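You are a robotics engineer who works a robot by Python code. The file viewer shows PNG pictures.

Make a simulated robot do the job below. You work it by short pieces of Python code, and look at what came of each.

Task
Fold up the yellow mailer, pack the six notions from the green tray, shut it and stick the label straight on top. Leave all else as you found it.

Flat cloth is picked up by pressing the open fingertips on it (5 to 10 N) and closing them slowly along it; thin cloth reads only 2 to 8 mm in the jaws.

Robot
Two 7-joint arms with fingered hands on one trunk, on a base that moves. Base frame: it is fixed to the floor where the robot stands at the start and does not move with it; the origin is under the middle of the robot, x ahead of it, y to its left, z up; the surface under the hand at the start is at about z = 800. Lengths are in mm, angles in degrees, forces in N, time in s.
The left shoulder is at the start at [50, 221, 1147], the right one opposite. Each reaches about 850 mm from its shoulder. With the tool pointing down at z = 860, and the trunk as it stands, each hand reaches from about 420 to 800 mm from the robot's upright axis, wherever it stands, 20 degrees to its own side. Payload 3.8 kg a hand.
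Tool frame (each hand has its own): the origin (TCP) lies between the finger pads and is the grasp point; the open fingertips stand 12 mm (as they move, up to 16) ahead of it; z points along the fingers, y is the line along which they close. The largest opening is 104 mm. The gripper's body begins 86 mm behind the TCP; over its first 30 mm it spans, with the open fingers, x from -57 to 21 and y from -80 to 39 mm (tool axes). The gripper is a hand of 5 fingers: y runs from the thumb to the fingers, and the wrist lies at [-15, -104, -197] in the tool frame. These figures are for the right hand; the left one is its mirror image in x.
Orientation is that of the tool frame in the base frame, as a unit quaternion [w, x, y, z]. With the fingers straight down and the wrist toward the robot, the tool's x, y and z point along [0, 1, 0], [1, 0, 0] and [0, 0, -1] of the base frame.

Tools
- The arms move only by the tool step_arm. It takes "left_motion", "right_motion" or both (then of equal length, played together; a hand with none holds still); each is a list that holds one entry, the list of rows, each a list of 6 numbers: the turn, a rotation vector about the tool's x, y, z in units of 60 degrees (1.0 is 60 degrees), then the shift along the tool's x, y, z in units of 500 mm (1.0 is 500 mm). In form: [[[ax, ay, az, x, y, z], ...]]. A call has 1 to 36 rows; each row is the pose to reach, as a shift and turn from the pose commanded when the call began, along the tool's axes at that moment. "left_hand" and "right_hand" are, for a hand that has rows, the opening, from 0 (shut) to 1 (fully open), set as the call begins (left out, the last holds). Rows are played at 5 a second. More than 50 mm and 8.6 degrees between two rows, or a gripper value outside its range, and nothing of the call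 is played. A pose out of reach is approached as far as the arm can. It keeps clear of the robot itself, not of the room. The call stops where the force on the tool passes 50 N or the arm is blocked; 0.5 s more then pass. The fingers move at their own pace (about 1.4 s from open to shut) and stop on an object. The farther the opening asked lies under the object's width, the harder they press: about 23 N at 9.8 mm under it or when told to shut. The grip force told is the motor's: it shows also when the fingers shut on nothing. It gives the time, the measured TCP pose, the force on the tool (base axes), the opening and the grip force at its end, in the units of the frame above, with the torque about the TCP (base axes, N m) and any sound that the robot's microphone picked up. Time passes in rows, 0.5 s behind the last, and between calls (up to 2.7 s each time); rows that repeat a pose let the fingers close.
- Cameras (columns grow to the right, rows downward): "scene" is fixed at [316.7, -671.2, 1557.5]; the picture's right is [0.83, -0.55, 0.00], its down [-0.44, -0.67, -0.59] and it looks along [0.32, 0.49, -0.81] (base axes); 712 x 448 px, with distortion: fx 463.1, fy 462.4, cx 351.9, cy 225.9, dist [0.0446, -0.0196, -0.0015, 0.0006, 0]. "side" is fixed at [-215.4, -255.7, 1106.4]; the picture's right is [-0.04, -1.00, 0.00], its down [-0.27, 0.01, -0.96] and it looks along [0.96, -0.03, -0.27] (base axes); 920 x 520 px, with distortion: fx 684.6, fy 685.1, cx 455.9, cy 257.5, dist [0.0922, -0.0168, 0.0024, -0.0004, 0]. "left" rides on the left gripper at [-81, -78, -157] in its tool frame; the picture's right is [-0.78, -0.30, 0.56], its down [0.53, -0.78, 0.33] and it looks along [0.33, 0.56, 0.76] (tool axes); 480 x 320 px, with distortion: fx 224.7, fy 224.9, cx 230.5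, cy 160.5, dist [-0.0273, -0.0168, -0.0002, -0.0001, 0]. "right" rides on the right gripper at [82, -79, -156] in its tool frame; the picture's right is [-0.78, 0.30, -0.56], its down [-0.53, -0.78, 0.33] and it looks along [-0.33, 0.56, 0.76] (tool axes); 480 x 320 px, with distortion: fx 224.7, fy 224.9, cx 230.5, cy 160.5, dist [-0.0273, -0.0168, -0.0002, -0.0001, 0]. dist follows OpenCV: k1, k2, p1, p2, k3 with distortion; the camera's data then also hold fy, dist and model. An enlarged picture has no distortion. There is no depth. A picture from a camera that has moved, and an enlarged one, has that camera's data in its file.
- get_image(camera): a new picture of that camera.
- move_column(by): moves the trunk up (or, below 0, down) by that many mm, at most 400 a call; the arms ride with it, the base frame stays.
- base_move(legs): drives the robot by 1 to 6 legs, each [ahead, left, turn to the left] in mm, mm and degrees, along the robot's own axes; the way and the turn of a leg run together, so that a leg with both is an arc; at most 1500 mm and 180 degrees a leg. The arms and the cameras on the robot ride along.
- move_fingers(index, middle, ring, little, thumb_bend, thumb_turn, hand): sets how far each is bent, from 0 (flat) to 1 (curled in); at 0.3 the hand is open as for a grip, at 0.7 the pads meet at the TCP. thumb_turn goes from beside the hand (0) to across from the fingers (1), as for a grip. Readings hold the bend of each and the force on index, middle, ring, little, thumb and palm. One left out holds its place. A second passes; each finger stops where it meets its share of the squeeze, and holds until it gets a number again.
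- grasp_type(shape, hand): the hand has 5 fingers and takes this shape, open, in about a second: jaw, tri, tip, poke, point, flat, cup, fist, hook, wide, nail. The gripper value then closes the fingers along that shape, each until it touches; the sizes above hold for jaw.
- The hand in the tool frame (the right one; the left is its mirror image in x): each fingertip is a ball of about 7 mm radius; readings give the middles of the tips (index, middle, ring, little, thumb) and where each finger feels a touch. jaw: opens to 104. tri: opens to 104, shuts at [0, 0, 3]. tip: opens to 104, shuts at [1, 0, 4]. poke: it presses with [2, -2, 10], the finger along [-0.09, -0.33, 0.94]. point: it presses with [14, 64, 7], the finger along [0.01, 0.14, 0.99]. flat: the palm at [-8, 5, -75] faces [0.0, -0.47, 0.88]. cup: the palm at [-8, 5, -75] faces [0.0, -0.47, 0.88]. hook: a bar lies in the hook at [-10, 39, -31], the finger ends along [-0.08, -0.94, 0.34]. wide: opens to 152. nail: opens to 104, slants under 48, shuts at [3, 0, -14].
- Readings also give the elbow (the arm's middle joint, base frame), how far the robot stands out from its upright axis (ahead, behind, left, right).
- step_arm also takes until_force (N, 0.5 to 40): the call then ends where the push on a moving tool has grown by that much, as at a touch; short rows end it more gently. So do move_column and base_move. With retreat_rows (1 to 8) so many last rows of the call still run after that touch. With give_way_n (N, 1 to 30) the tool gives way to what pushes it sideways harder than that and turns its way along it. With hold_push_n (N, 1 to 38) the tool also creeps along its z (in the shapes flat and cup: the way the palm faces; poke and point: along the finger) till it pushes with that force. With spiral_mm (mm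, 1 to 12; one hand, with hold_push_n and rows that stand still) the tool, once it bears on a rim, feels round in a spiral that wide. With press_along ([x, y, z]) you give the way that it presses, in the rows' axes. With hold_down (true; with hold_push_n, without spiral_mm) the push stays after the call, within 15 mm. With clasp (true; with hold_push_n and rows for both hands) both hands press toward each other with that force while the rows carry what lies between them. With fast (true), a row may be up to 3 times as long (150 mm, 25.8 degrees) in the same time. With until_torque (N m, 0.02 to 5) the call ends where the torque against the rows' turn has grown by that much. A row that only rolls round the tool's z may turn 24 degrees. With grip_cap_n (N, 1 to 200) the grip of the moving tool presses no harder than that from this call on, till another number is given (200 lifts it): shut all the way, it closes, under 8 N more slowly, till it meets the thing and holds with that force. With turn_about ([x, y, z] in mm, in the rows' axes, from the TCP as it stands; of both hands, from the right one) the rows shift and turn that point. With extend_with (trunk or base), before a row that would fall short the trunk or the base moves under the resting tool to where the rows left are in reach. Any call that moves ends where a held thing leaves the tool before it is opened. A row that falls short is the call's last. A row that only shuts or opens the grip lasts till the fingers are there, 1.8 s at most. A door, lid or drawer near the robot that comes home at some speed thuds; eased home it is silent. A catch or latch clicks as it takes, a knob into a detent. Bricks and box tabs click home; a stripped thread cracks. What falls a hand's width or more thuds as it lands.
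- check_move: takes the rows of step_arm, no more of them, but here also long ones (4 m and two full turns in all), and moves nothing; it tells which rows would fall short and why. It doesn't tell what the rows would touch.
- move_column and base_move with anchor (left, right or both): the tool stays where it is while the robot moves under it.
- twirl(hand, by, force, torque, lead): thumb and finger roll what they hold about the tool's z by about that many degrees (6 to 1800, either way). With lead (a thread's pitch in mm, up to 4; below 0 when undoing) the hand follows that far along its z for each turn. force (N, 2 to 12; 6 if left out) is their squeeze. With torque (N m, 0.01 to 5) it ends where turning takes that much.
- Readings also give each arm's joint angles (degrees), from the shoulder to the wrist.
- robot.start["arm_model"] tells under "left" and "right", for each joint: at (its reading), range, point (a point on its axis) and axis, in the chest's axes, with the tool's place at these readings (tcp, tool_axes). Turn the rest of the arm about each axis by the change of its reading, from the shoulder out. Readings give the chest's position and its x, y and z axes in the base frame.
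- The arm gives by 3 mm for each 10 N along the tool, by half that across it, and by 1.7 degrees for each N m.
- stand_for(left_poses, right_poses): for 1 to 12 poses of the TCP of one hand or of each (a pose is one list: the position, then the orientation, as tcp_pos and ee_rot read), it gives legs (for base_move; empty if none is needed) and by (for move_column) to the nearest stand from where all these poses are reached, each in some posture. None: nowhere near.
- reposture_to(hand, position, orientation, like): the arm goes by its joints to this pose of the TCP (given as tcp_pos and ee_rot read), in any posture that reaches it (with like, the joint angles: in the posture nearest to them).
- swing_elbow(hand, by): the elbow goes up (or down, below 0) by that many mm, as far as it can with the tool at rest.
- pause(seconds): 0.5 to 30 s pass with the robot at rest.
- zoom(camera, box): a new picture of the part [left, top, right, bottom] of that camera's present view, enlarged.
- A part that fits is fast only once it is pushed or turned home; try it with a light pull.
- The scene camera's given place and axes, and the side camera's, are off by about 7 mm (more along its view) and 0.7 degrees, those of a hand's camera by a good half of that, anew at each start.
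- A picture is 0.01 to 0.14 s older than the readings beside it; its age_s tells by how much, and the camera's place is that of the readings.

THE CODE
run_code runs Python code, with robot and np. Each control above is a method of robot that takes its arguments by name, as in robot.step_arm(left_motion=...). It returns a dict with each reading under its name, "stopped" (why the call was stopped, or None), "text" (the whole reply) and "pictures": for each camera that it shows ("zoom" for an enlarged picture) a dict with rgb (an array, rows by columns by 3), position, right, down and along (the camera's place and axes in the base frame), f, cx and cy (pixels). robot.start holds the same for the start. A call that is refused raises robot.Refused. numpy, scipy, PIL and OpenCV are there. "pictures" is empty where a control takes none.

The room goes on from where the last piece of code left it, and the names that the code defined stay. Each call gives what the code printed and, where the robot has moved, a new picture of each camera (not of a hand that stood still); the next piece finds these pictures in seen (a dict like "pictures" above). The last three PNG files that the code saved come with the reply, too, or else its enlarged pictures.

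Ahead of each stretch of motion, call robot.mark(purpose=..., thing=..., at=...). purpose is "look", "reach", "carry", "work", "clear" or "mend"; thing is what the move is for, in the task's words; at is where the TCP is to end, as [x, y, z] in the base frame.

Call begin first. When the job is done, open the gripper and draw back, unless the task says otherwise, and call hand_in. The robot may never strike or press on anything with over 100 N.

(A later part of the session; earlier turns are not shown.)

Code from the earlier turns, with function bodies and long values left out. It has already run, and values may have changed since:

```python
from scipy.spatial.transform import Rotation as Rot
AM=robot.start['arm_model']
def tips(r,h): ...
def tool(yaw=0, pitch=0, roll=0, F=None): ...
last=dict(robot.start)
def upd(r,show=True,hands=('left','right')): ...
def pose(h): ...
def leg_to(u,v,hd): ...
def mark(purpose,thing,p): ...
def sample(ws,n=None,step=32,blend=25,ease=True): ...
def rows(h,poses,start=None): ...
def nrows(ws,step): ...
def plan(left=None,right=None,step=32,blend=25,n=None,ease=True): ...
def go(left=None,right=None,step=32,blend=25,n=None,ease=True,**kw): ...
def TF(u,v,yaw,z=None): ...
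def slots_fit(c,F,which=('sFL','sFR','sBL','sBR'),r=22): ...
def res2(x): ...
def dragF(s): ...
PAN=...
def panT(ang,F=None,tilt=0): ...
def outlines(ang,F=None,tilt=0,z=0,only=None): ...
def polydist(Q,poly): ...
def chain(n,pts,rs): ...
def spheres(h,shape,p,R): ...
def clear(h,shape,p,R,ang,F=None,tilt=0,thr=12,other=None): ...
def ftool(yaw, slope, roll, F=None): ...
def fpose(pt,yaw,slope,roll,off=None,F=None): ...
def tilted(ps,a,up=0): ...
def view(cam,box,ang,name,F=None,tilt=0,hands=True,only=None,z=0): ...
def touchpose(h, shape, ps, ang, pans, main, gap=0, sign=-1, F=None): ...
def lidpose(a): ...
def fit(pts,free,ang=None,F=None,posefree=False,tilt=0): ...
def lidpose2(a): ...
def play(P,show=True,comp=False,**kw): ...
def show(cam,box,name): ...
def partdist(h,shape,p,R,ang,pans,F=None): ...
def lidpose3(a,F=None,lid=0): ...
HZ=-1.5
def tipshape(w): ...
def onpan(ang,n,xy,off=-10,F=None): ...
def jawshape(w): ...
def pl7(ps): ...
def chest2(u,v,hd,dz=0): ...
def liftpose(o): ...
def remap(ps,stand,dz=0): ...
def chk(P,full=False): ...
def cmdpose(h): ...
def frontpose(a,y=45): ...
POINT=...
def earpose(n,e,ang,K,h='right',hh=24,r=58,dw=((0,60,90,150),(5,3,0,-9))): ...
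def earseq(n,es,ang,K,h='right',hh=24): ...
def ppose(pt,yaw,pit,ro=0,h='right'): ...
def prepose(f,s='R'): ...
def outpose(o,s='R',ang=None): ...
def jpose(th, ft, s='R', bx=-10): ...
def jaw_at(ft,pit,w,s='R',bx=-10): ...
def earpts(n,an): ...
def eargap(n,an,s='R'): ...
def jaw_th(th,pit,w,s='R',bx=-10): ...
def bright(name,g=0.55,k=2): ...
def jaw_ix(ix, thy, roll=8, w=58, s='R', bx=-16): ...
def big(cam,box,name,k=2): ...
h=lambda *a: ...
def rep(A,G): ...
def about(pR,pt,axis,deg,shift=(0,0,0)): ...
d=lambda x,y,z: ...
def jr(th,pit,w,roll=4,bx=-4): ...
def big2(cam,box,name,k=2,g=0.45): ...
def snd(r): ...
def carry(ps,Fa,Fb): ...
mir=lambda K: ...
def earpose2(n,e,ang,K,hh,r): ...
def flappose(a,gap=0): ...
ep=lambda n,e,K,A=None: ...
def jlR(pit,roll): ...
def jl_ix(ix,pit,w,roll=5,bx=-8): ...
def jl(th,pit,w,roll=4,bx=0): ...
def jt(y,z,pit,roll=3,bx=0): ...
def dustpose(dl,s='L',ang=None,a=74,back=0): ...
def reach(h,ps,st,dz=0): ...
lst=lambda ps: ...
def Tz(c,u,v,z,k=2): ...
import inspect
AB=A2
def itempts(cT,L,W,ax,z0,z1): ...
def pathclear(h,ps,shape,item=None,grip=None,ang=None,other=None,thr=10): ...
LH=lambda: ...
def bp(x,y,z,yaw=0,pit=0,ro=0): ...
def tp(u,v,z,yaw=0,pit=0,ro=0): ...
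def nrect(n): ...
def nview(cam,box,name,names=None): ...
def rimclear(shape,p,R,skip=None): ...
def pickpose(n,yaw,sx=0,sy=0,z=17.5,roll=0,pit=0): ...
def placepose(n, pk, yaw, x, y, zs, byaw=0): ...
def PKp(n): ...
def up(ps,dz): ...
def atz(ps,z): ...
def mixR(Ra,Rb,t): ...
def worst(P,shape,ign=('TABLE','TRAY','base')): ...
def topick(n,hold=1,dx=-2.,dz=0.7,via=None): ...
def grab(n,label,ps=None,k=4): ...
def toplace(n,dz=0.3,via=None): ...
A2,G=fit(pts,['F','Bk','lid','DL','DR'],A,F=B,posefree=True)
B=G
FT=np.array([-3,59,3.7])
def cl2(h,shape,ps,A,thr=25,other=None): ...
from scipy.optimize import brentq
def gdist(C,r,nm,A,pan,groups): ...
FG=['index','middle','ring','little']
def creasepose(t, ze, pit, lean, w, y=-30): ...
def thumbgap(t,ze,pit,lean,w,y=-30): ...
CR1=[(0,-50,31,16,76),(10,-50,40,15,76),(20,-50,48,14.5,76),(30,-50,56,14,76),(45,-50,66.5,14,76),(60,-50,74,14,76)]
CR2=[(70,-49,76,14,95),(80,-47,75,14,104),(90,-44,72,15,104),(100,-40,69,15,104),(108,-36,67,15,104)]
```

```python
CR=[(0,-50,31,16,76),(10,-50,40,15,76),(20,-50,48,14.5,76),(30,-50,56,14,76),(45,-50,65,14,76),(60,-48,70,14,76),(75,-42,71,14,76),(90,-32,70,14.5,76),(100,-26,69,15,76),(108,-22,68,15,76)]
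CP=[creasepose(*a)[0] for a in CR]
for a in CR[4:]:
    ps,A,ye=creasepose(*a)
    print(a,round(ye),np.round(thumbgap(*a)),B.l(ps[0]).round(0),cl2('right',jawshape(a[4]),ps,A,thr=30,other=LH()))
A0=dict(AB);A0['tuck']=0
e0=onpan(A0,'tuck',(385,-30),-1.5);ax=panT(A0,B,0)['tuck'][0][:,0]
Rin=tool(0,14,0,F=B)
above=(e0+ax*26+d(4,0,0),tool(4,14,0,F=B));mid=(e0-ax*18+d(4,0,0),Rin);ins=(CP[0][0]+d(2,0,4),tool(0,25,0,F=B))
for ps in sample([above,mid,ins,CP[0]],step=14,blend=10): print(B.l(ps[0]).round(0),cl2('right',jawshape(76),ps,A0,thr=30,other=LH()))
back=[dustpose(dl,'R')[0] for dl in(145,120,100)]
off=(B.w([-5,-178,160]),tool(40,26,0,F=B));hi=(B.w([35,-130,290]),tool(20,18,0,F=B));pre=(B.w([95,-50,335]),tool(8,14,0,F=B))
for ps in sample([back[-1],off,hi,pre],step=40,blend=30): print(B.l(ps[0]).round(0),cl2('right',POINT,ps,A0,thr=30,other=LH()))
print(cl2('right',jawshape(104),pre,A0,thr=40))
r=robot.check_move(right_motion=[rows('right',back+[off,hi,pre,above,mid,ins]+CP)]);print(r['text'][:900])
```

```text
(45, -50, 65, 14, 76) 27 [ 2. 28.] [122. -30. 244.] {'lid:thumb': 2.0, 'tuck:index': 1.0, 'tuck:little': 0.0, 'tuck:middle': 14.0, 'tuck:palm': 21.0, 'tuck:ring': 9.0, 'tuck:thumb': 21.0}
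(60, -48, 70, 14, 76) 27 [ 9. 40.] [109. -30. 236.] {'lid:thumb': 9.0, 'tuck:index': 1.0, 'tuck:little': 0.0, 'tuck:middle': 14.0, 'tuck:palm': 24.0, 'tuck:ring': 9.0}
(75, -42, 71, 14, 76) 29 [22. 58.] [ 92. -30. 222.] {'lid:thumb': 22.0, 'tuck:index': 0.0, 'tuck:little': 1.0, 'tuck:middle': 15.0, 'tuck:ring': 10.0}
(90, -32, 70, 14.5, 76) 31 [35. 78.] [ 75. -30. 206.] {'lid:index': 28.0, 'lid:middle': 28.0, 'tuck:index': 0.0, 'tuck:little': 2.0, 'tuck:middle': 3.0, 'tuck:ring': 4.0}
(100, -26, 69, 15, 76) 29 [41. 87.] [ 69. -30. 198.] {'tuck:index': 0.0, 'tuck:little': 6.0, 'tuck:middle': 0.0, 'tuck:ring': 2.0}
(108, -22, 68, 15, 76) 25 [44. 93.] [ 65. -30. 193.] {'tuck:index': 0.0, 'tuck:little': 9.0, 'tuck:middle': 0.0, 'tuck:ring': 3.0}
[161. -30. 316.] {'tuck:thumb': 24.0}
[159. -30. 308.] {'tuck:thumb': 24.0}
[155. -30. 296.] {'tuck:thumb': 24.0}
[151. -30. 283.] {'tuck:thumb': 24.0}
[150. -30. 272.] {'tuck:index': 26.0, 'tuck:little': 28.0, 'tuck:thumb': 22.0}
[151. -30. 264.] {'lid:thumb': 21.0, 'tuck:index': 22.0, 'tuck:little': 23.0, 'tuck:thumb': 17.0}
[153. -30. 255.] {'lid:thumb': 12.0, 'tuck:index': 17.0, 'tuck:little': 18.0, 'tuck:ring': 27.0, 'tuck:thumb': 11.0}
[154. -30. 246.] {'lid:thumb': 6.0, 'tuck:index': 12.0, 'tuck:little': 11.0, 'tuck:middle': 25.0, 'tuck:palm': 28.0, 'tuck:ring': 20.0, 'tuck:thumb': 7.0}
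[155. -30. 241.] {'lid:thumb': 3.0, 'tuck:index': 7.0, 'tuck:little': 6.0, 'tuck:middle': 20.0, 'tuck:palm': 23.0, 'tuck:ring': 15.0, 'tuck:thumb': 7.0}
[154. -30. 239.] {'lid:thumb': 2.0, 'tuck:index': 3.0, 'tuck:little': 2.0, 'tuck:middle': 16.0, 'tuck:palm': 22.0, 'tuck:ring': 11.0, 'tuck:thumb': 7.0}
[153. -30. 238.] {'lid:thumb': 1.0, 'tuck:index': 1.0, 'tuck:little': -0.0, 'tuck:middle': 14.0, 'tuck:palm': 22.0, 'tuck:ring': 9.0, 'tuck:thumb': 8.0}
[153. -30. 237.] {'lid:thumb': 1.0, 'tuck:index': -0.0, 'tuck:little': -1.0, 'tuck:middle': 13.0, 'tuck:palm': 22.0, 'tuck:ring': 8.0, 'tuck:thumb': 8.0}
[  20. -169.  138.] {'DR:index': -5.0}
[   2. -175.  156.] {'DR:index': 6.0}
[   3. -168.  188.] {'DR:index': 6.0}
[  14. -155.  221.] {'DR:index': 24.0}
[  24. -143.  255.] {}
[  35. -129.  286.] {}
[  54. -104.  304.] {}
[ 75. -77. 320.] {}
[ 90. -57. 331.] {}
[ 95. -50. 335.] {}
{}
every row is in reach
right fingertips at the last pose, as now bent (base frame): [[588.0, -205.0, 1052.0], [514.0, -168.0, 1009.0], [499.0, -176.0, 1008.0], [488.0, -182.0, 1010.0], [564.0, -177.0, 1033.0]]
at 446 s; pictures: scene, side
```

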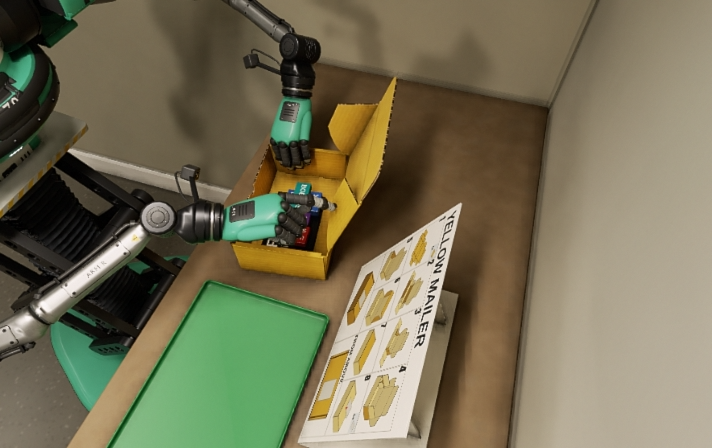

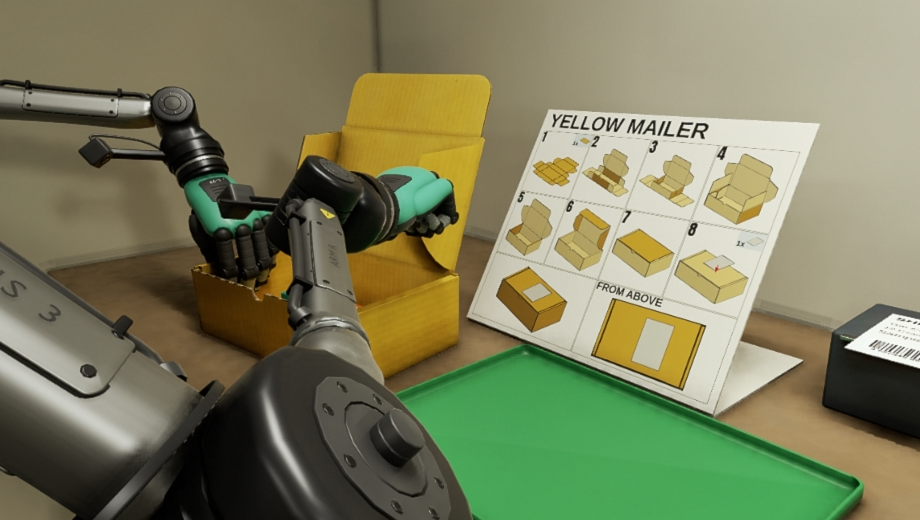

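```python
off=(B.w([-12,-182,160]),tool(40,26,0,F=B));hi=(B.w([25,-135,285]),tool(20,18,0,F=B));pre=(B.w([125,-38,335]),tool(5,14,0,F=B))
mark('reach','tuck flap of the mailer',CP[0][0])
S=sample([pose('right')]+back+[off],step=24,blend=12,ease=False)+sample([off,hi,pre],step=38,blend=35,ease=False)
print(len(S))
r=play({'right':S})
upd(robot.grasp_type(shape='jaw',hand='right'),hands=['right'])
c=view('scene',[200,60,390,310],A0,'a')
```

```text
17
t 450.9 stopped: None {}
  right T [ 296.  -533.6  337.2] F [-0.4 -0.7 -0.3] w 0.0 ff [0.0, 0.0, 0.0, 0.1, 0.0, 0.0] q [106, 3, -79, 67, 54, -72, 53] elb [  -6. -856.  420.]
t 451.8 stopped: None {}
  right T [ 296.  -533.8  337.2] F [ 1.2  0.4 -0.8] w 95.1 ff [0.0, 0.1, 0.0, 0.0, 0.0, 0.1] q [106, 3, -79, 67, 54, -72, 53] elb [  -6. -858.  418.]
at 452 s; pictures: scene, right, side, a.png
```

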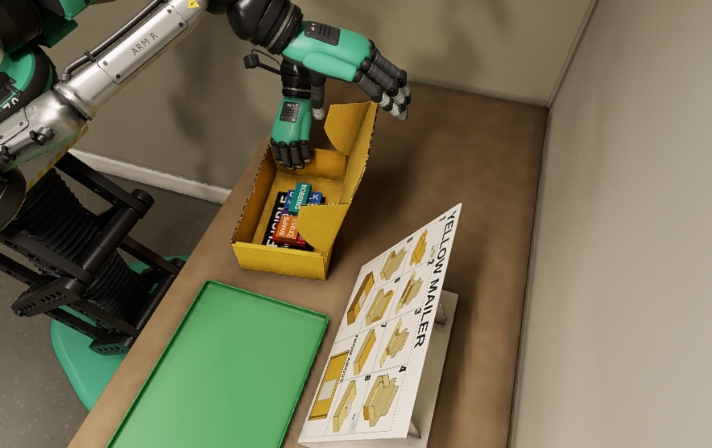

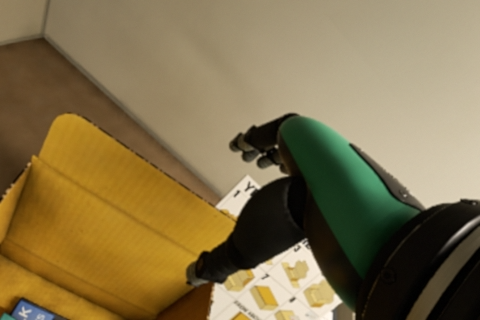

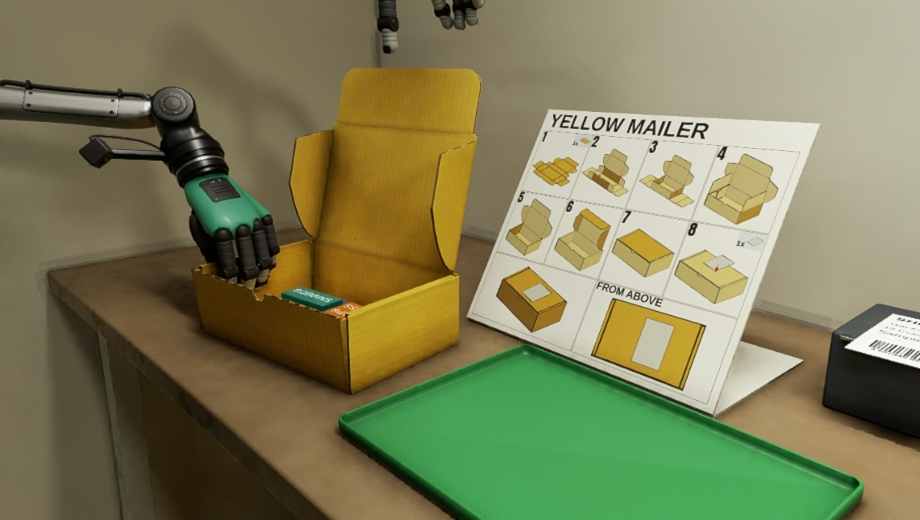

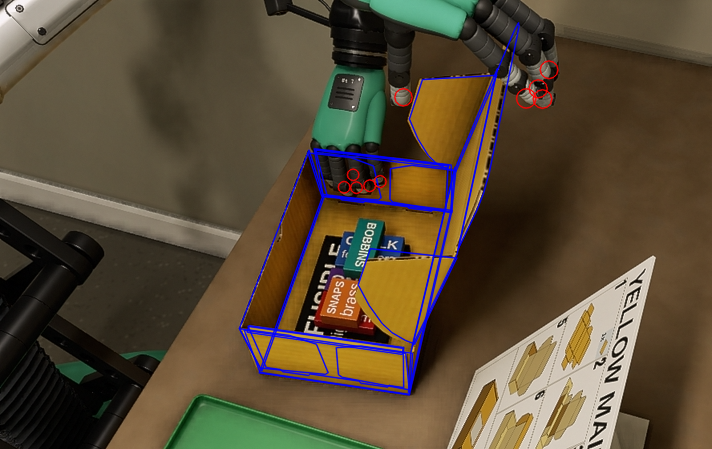

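```python
c7=big('scene',[220,170,400,300],'a')
c9=big('side',[180,50,560,300],'b')
```

```text
at 452 s; pictures: a.png, b.png
```

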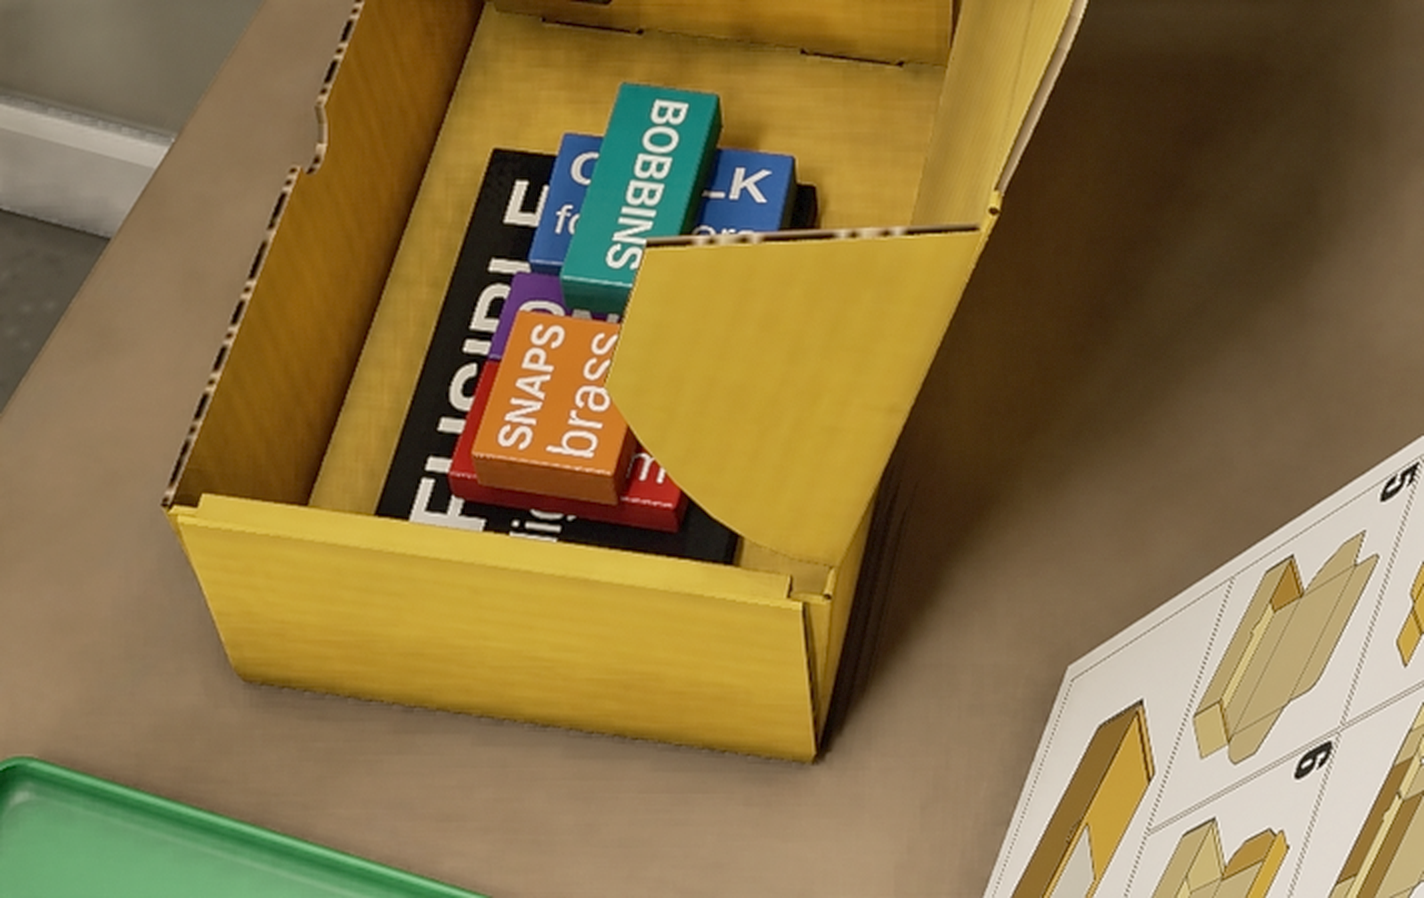

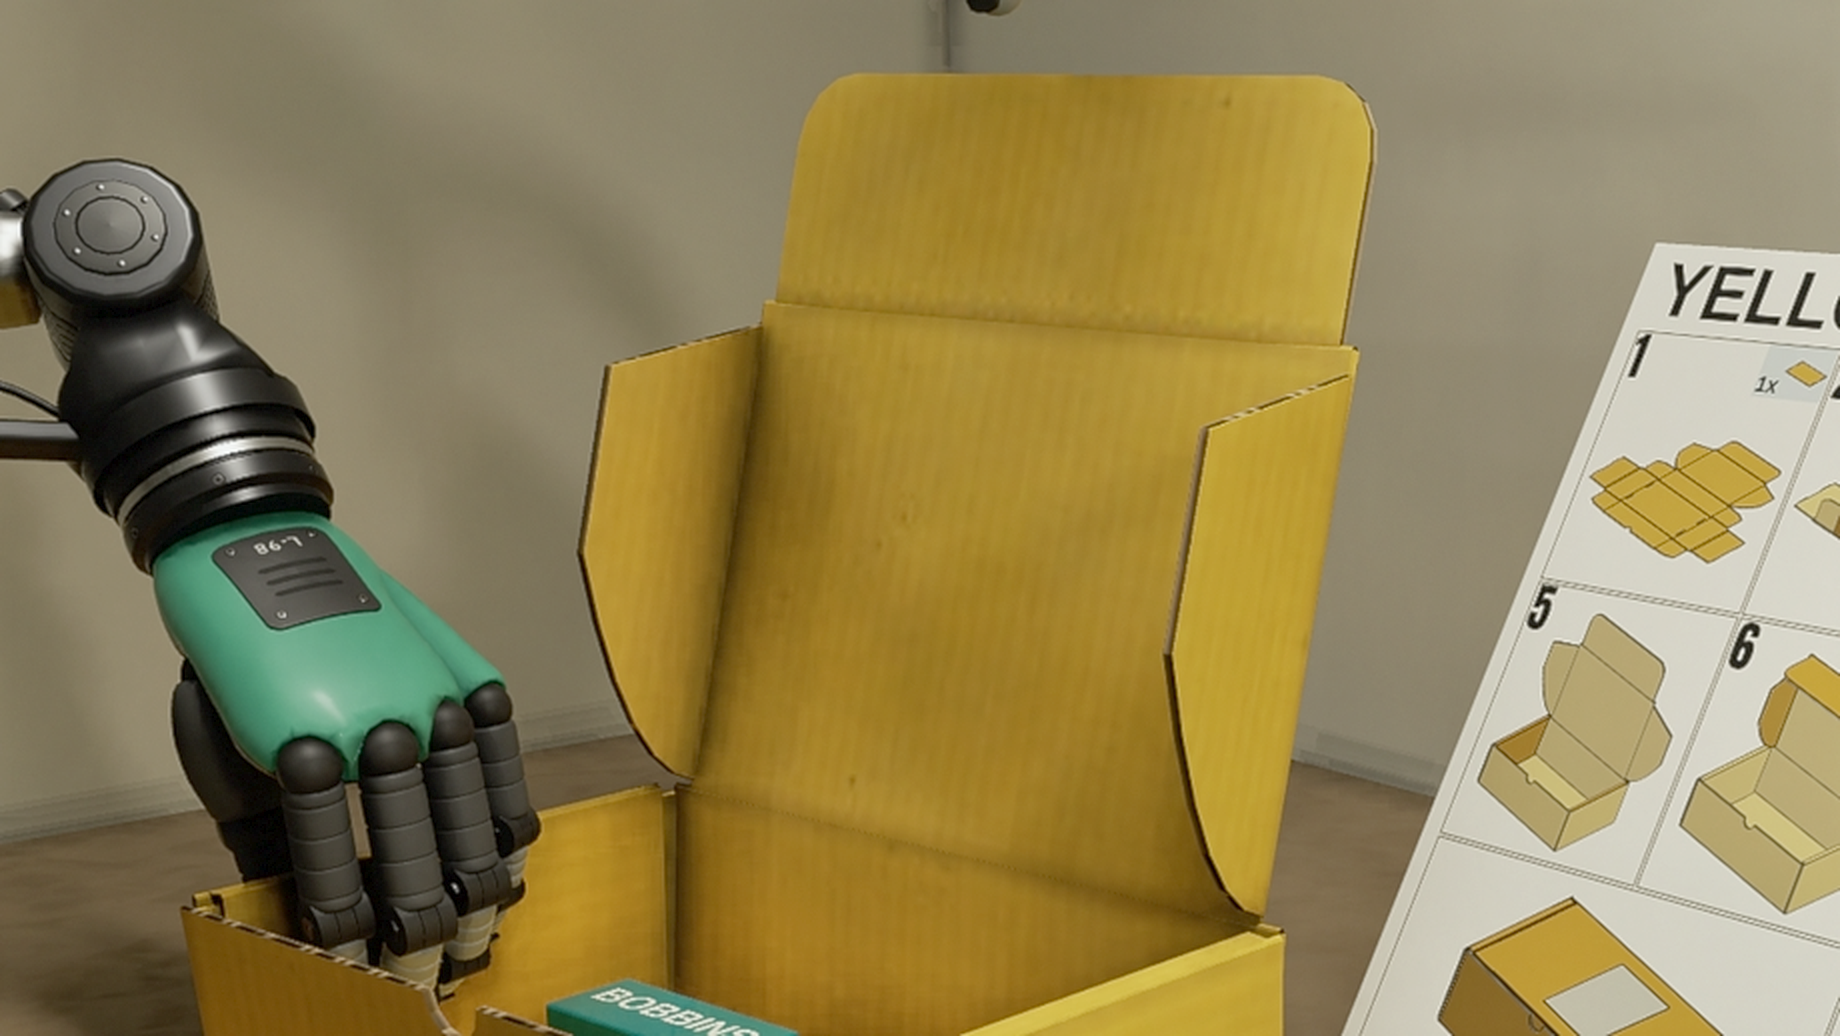

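```python
pts=[(c7,'OR',(-80,-129,-1.5),h(234,677)),(c7,'OR',(80,-129,-1.5),h(812,762)),(c7,'OR',(80,-208,-1.5),h(800,605)),(c7,'F',(-158,-125.5,-1.5),h(167,503)),
(c7,'DR',(281.5,-187.5,-1.5),h(647,243)),(c7,'DR',(226,-187.5,-3),h(606,386)),(c7,'DR',(306,-118.5,-1.5),h(978,229)),(c7,'lid',(158.5,-118.5,-1.5),h(832,575)),(c7,'lid',(313,-118.5,-1.5),h(994,210)),
(c9,'DR',(281.5,-187.5,-1.5),h(1203,428)),(c9,'DR',(226,-187.5,-1.5),h(1167,653)),(c9,'DL',(281.5,187.5,-1.5),h(607,365)),(c9,'DL',(226,187.5,-1.5),h(580,553)),
(c9,'lid',(313,118.5,0),h(766,301)),(c9,'lid',(313,-118.5,-1.5),h(1356,348)),(c9,'tuck',(385,92,0),h(860,73)),(c9,'tuck',(385,-92,0),h(1318,75)),(c9,'F',(-158,125.5,-1.5),h(184,908))]
A2,G=fit(pts,['F','Bk','lid','DL','DR','tuck'],A0,F=B,posefree=True)
c=view('side',[180,50,560,300],A2,'a',F=G)
```

```text
{'F': 86.6, 'Bk': 84.7, 'lid': -10.0, 'DR': 82.0, 'FL': 90, 'FR': 90, 'BL': 90, 'BR': 90, 'OL': 90, 'OR': 90, 'SL': 75, 'SR': 75, 'IL': 105, 'IR': 105, 'DL': 101.5, 'tuck': 0.3} res [1.4, -0.5, 0.1, -0.5, -0.7, -0.7, -0.2, -0.2, -0.5, -0.1, -0.7, 0.1, 1.1, 1.3, 0.5, -0.5, -0.5, 1.3, 0.0, 0.8, -0.3, 0.9, 0.2, 0.4, -0.2, 0.1, -0.8, 0.3, 1.2, 1.2, -1.3, -0.2, 1.6, 0.3, -0.2, -1.1] [ 164.4 -513.7    3. ] 8.6
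at 452 s; pictures: a.png
```

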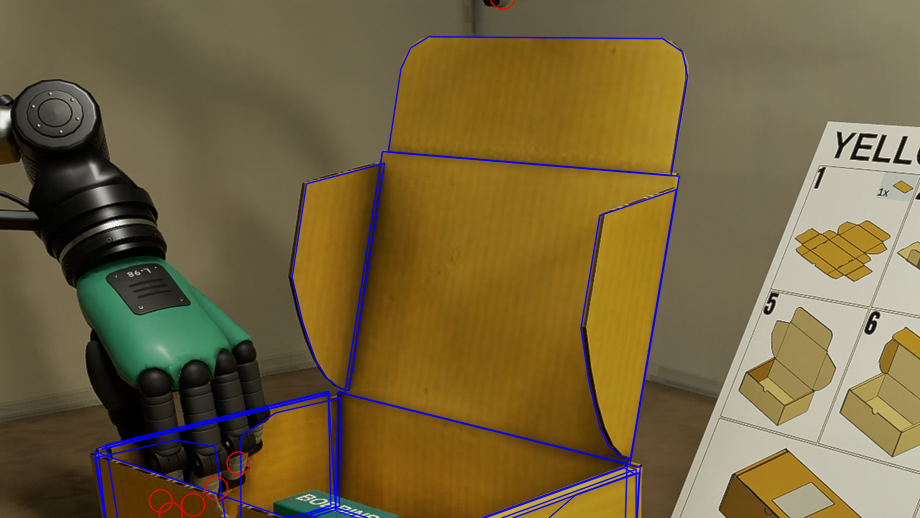

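```python
B=G;AB=dict(A2);AB['F']=85.5;A0=dict(AB)
CR=[(0,-50,30.5,15.3,76),(10,-50,40,14.5,76),(20,-50,48,14,76),(30,-50,56,13.5,76),(45,-50,65,13.5,76),(60,-48,70,13.5,76),(75,-42,71,13.5,76),(90,-32,70,14,76),(100,-26,69,14.5,76),(108,-22,68,14.5,76)]
CP=[creasepose(*a)[0] for a in CR]
e0=onpan(A0,'tuck',(385,-30),-1.5);ax=panT(A0,B,0)['tuck'][0][:,0]
mid=(e0-ax*12+d(2,0,0),Rin);ins=(CP[0][0]+d(1,0,4),tool(0,25,0,F=B))
P=plan(right=[(e0+ax*14+d(-2,0,0),Rin),mid,ins],step=26,blend=15)
for ps in P['right']: print(B.l(ps[0]).round(0),cl2('right',jawshape(76),ps,A0,thr=15))
mark('reach','tuck flap of the mailer',ins[0])
r=play(P,right_hand=76/104)
print([B.l(x).round(0) for x in tips(last,'right')])
c=view('scene',[250,20,450,220],A0,'a')
```

```text
[133. -37. 327.] {}
[146. -31. 309.] {}
[146. -30. 286.] {}
[148. -30. 267.] {}
[151. -30. 250.] {'lid:thumb': 9.0, 'tuck:index': 14.0, 'tuck:little': 13.0, 'tuck:thumb': 9.0}
[152. -30. 242.] {'lid:thumb': 5.0, 'tuck:index': 9.0, 'tuck:little': 7.0, 'tuck:thumb': 7.0}
t 453.9 stopped: None {}
  right T [ 318.7 -518.6  244.1] F [-0.  -0.4  1.7] w 74.9 ff [0.0, 0.1, 0.0, 0.0, 0.0, 0.0] q [99, 2, -91, 71, 34, -63, 75] elb [   0. -848.  383.]
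[array([194., -22., 257.]), array([194., -40., 256.]), array([193., -56., 260.]), array([188., -70., 273.]), array([111., -28., 220.])]
at 454 s; pictures: scene, right, side, a.png
```

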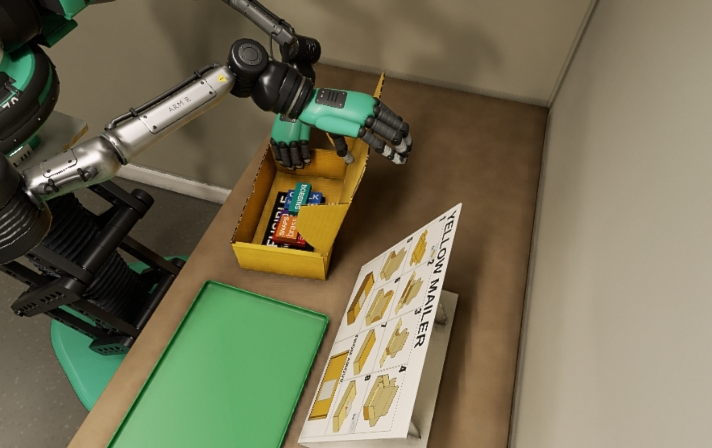

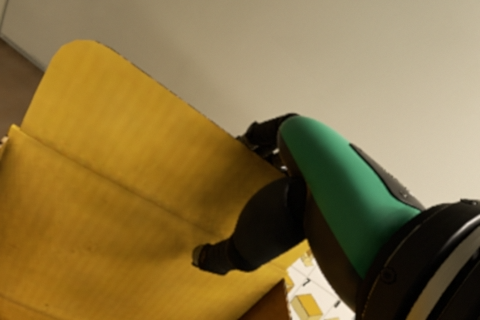

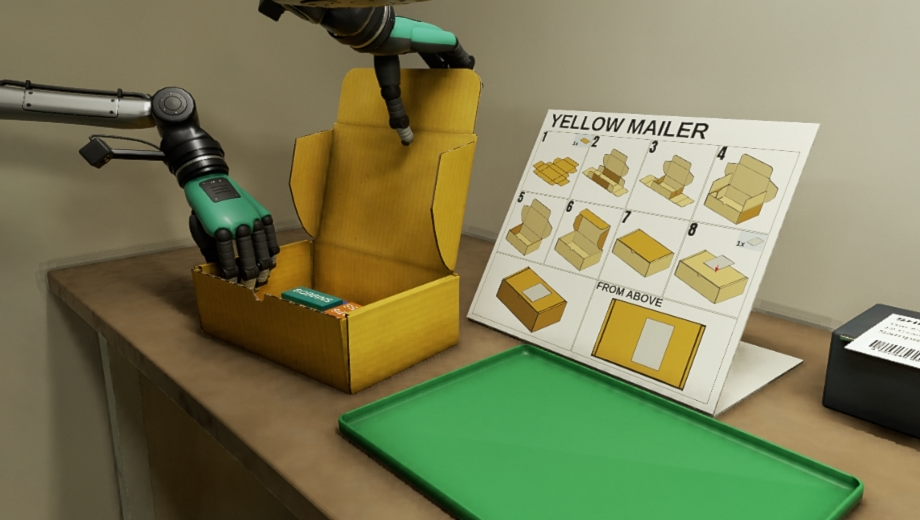

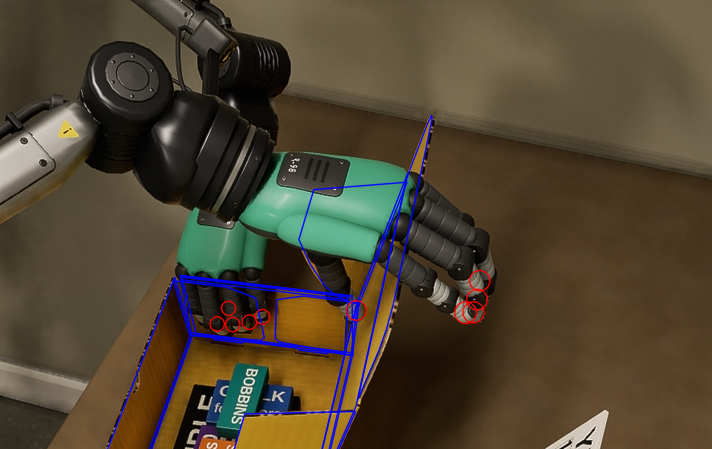

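```python
mark('work','tuck flap of the mailer',CP[4][0])
P=plan(right=CP[:5],step=24,blend=8);print(len(P['right']))
r=play(P,until_force=18)
print(last.get('right_touch'),last['left_ft_force'])
A=creasepose(*CR[4])[1]
c=view('scene',[230,20,430,280],A,'a')
c9=view('side',[180,50,560,300],A,'b')
```

```text
11
t 456.6 stopped: None {}
  right T [ 287.2 -523.4  253.4] F [ 0.1  0.3 14. ] w 74.1 ff [0.0, 0.1, 0.1, 12.6, 1.0, 0.1] q [92, 7, -106, 88, -20, -78, 110] elb [  -4. -880.  338.]
[None, None, None, [-45.4, 34.2, -39.5], [-0.4, -42.4, 10.1]] [1.8, 1.9, 16.2]
at 457 s; pictures: scene, right, side, a.png, b.png
```

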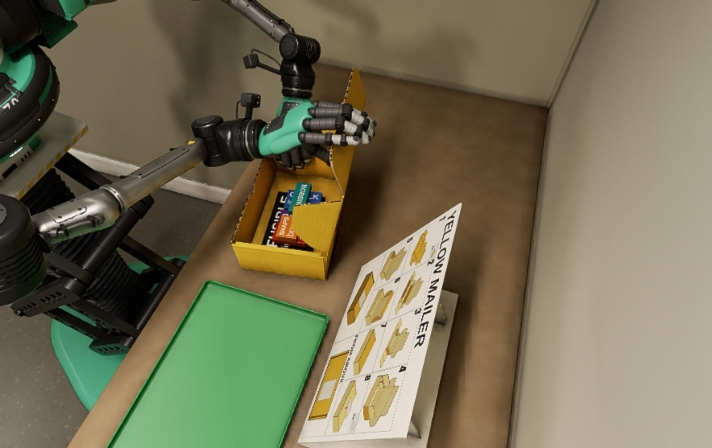

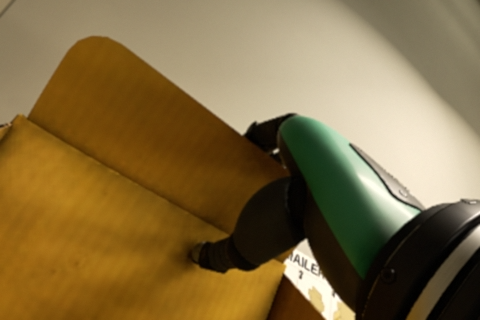

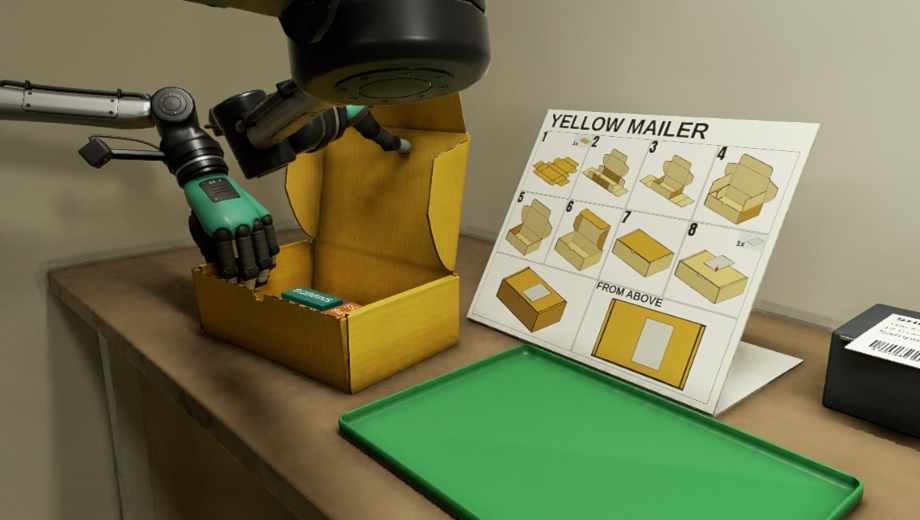

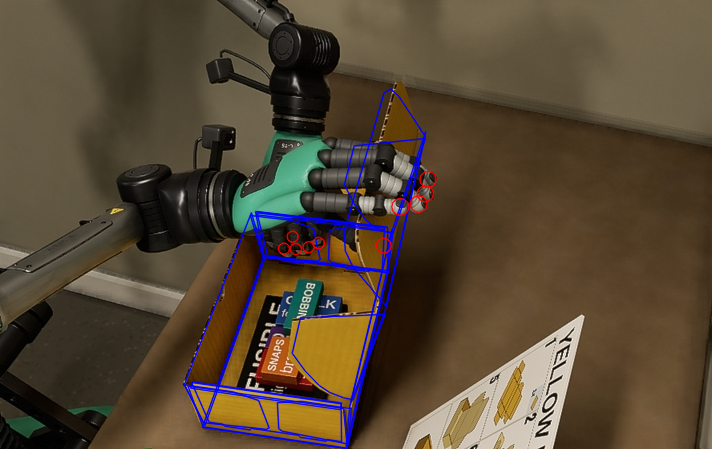

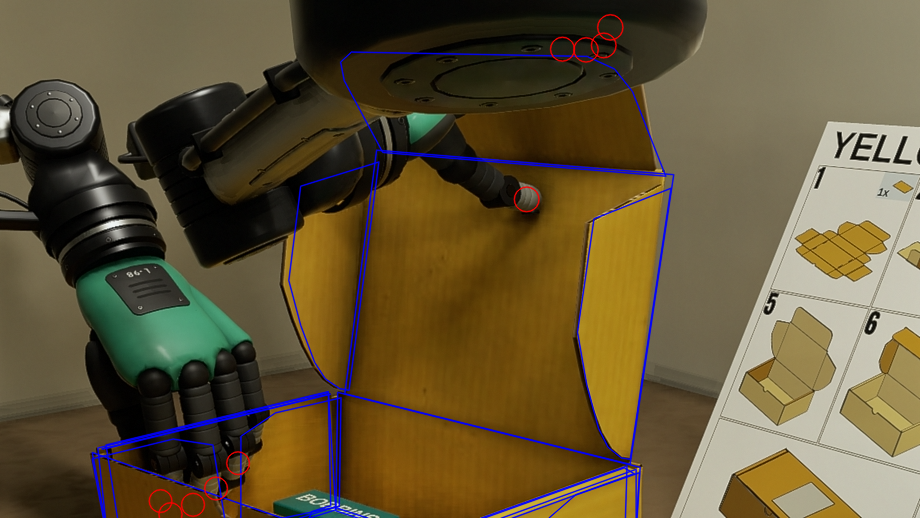

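```python
c7=big('scene',[290,50,410,230],'a')
cr=big('right',[0,0,330,220],'b')
print(AM['right']['range'])
print(B.l(pose('right')[0]),B.l(CP[4][0]),np.degrees(Rot.from_matrix(CP[4][1].T@pose('right')[1]).as_rotvec()))
r=robot.check_move(right_motion=[rows('right',CP[5:],CP[4])]);print(r['text'][:300])
```

```text
[[-66.0, 170.0], [-23.0, 147.0], [-147.0, 147.0], [2.0, 144.0], [-164.0, 164.0], [-115.0, 115.0], [-172.0, 172.0]]
[120.01164411 -27.91928293 250.4       ] [121.02759707 -30.         243.7800493 ] [ 0.08422224 -0.08185307 -0.55341691]
every row is in reach
right fingertips at the last pose, as now bent (base frame): [[579.0, -207.0, 1036.0], [567.0, -220.0, 1036.0], [553.0, -230.0, 1038.0], [534.0, -233.0, 1047.0], [549.0, -189.0, 954.0]]
at 457 s; pictures: scene, side, a.png, b.png
```

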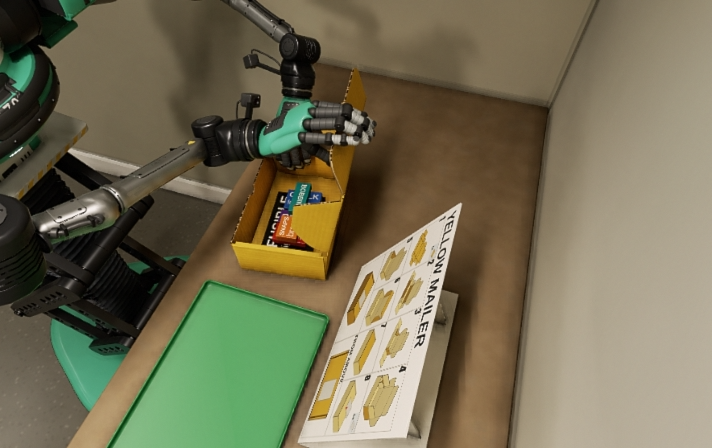

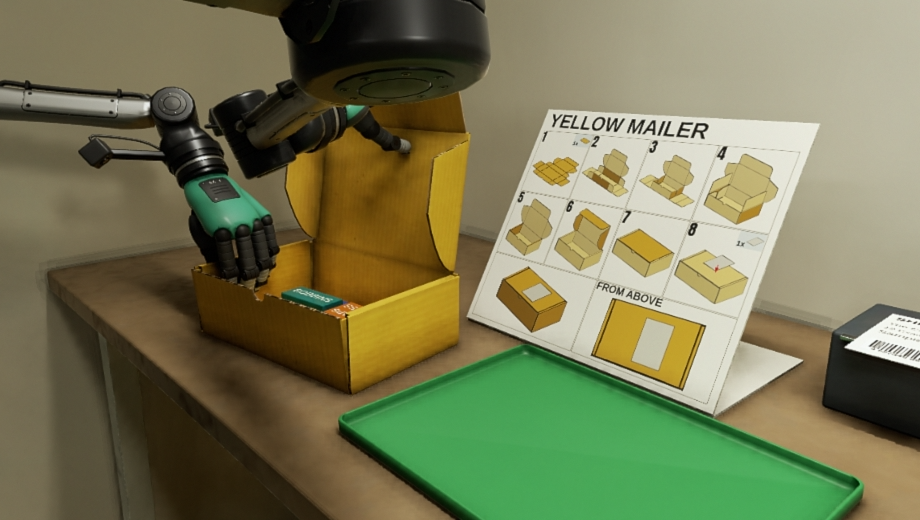

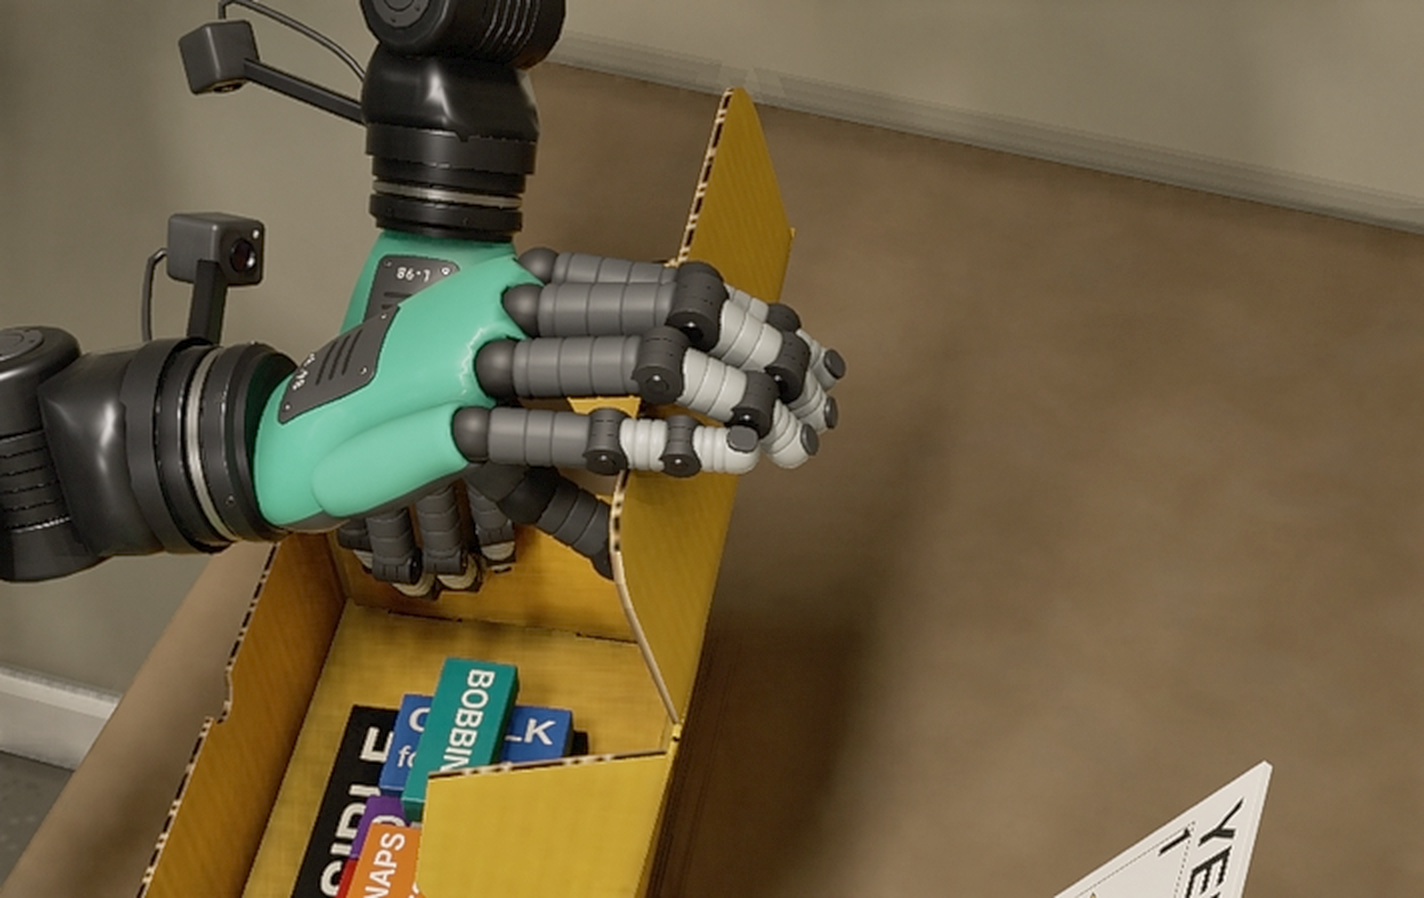

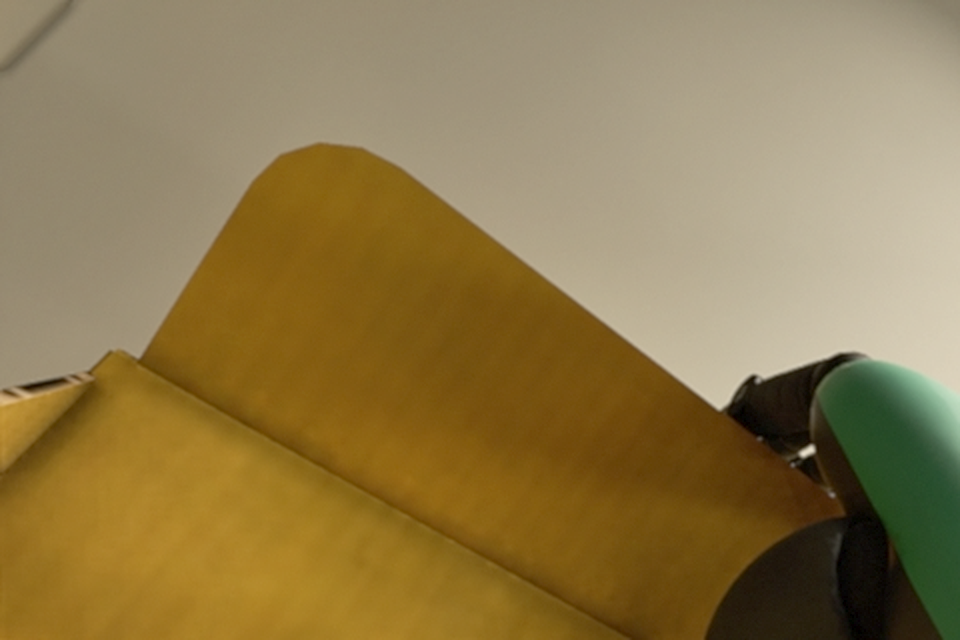

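```python
def playfrom(h,start,poses,**kw): return upd(robot.step_arm(**{h+'_motion':[rows(h,poses,start)]},**kw),hands=[h])
S=sample(CP[4:8],step=10,blend=8);print(len(S))
mark('work','tuck flap of the mailer',CP[9][0])
r=playfrom('right',CP[4],S,until_force=15)
print(last.get('right_touch'),last['left_ft_force'],B.l(pose('right')[0]),B.l(CP[7][0]))
A=creasepose(*CR[7])[1]
c=view('scene',[230,20,430,280],A,'a')
c7=big('scene',[280,60,400,240],'b')
```

```text
9
t 459.7 stopped: None {}
  right T [ 240.8 -532.7  210.7] F [ 0.5 -0.   2.6] w 76.2 ff [0.1, 0.0, 0.0, 2.9, 0.0, 0.1] q [88, 7, -113, 92, -31, -88, 115] elb [ -11. -881.  312.]
[None, None, None, [-45.0, 28.4, -40.3], None] [1.4, 3.4, 17.8] [ 72.74282604 -30.20376071 207.7       ] [ 74.56639499 -30.         205.2892732 ]
at 460 s; pictures: scene, right, side, a.png, b.png
```

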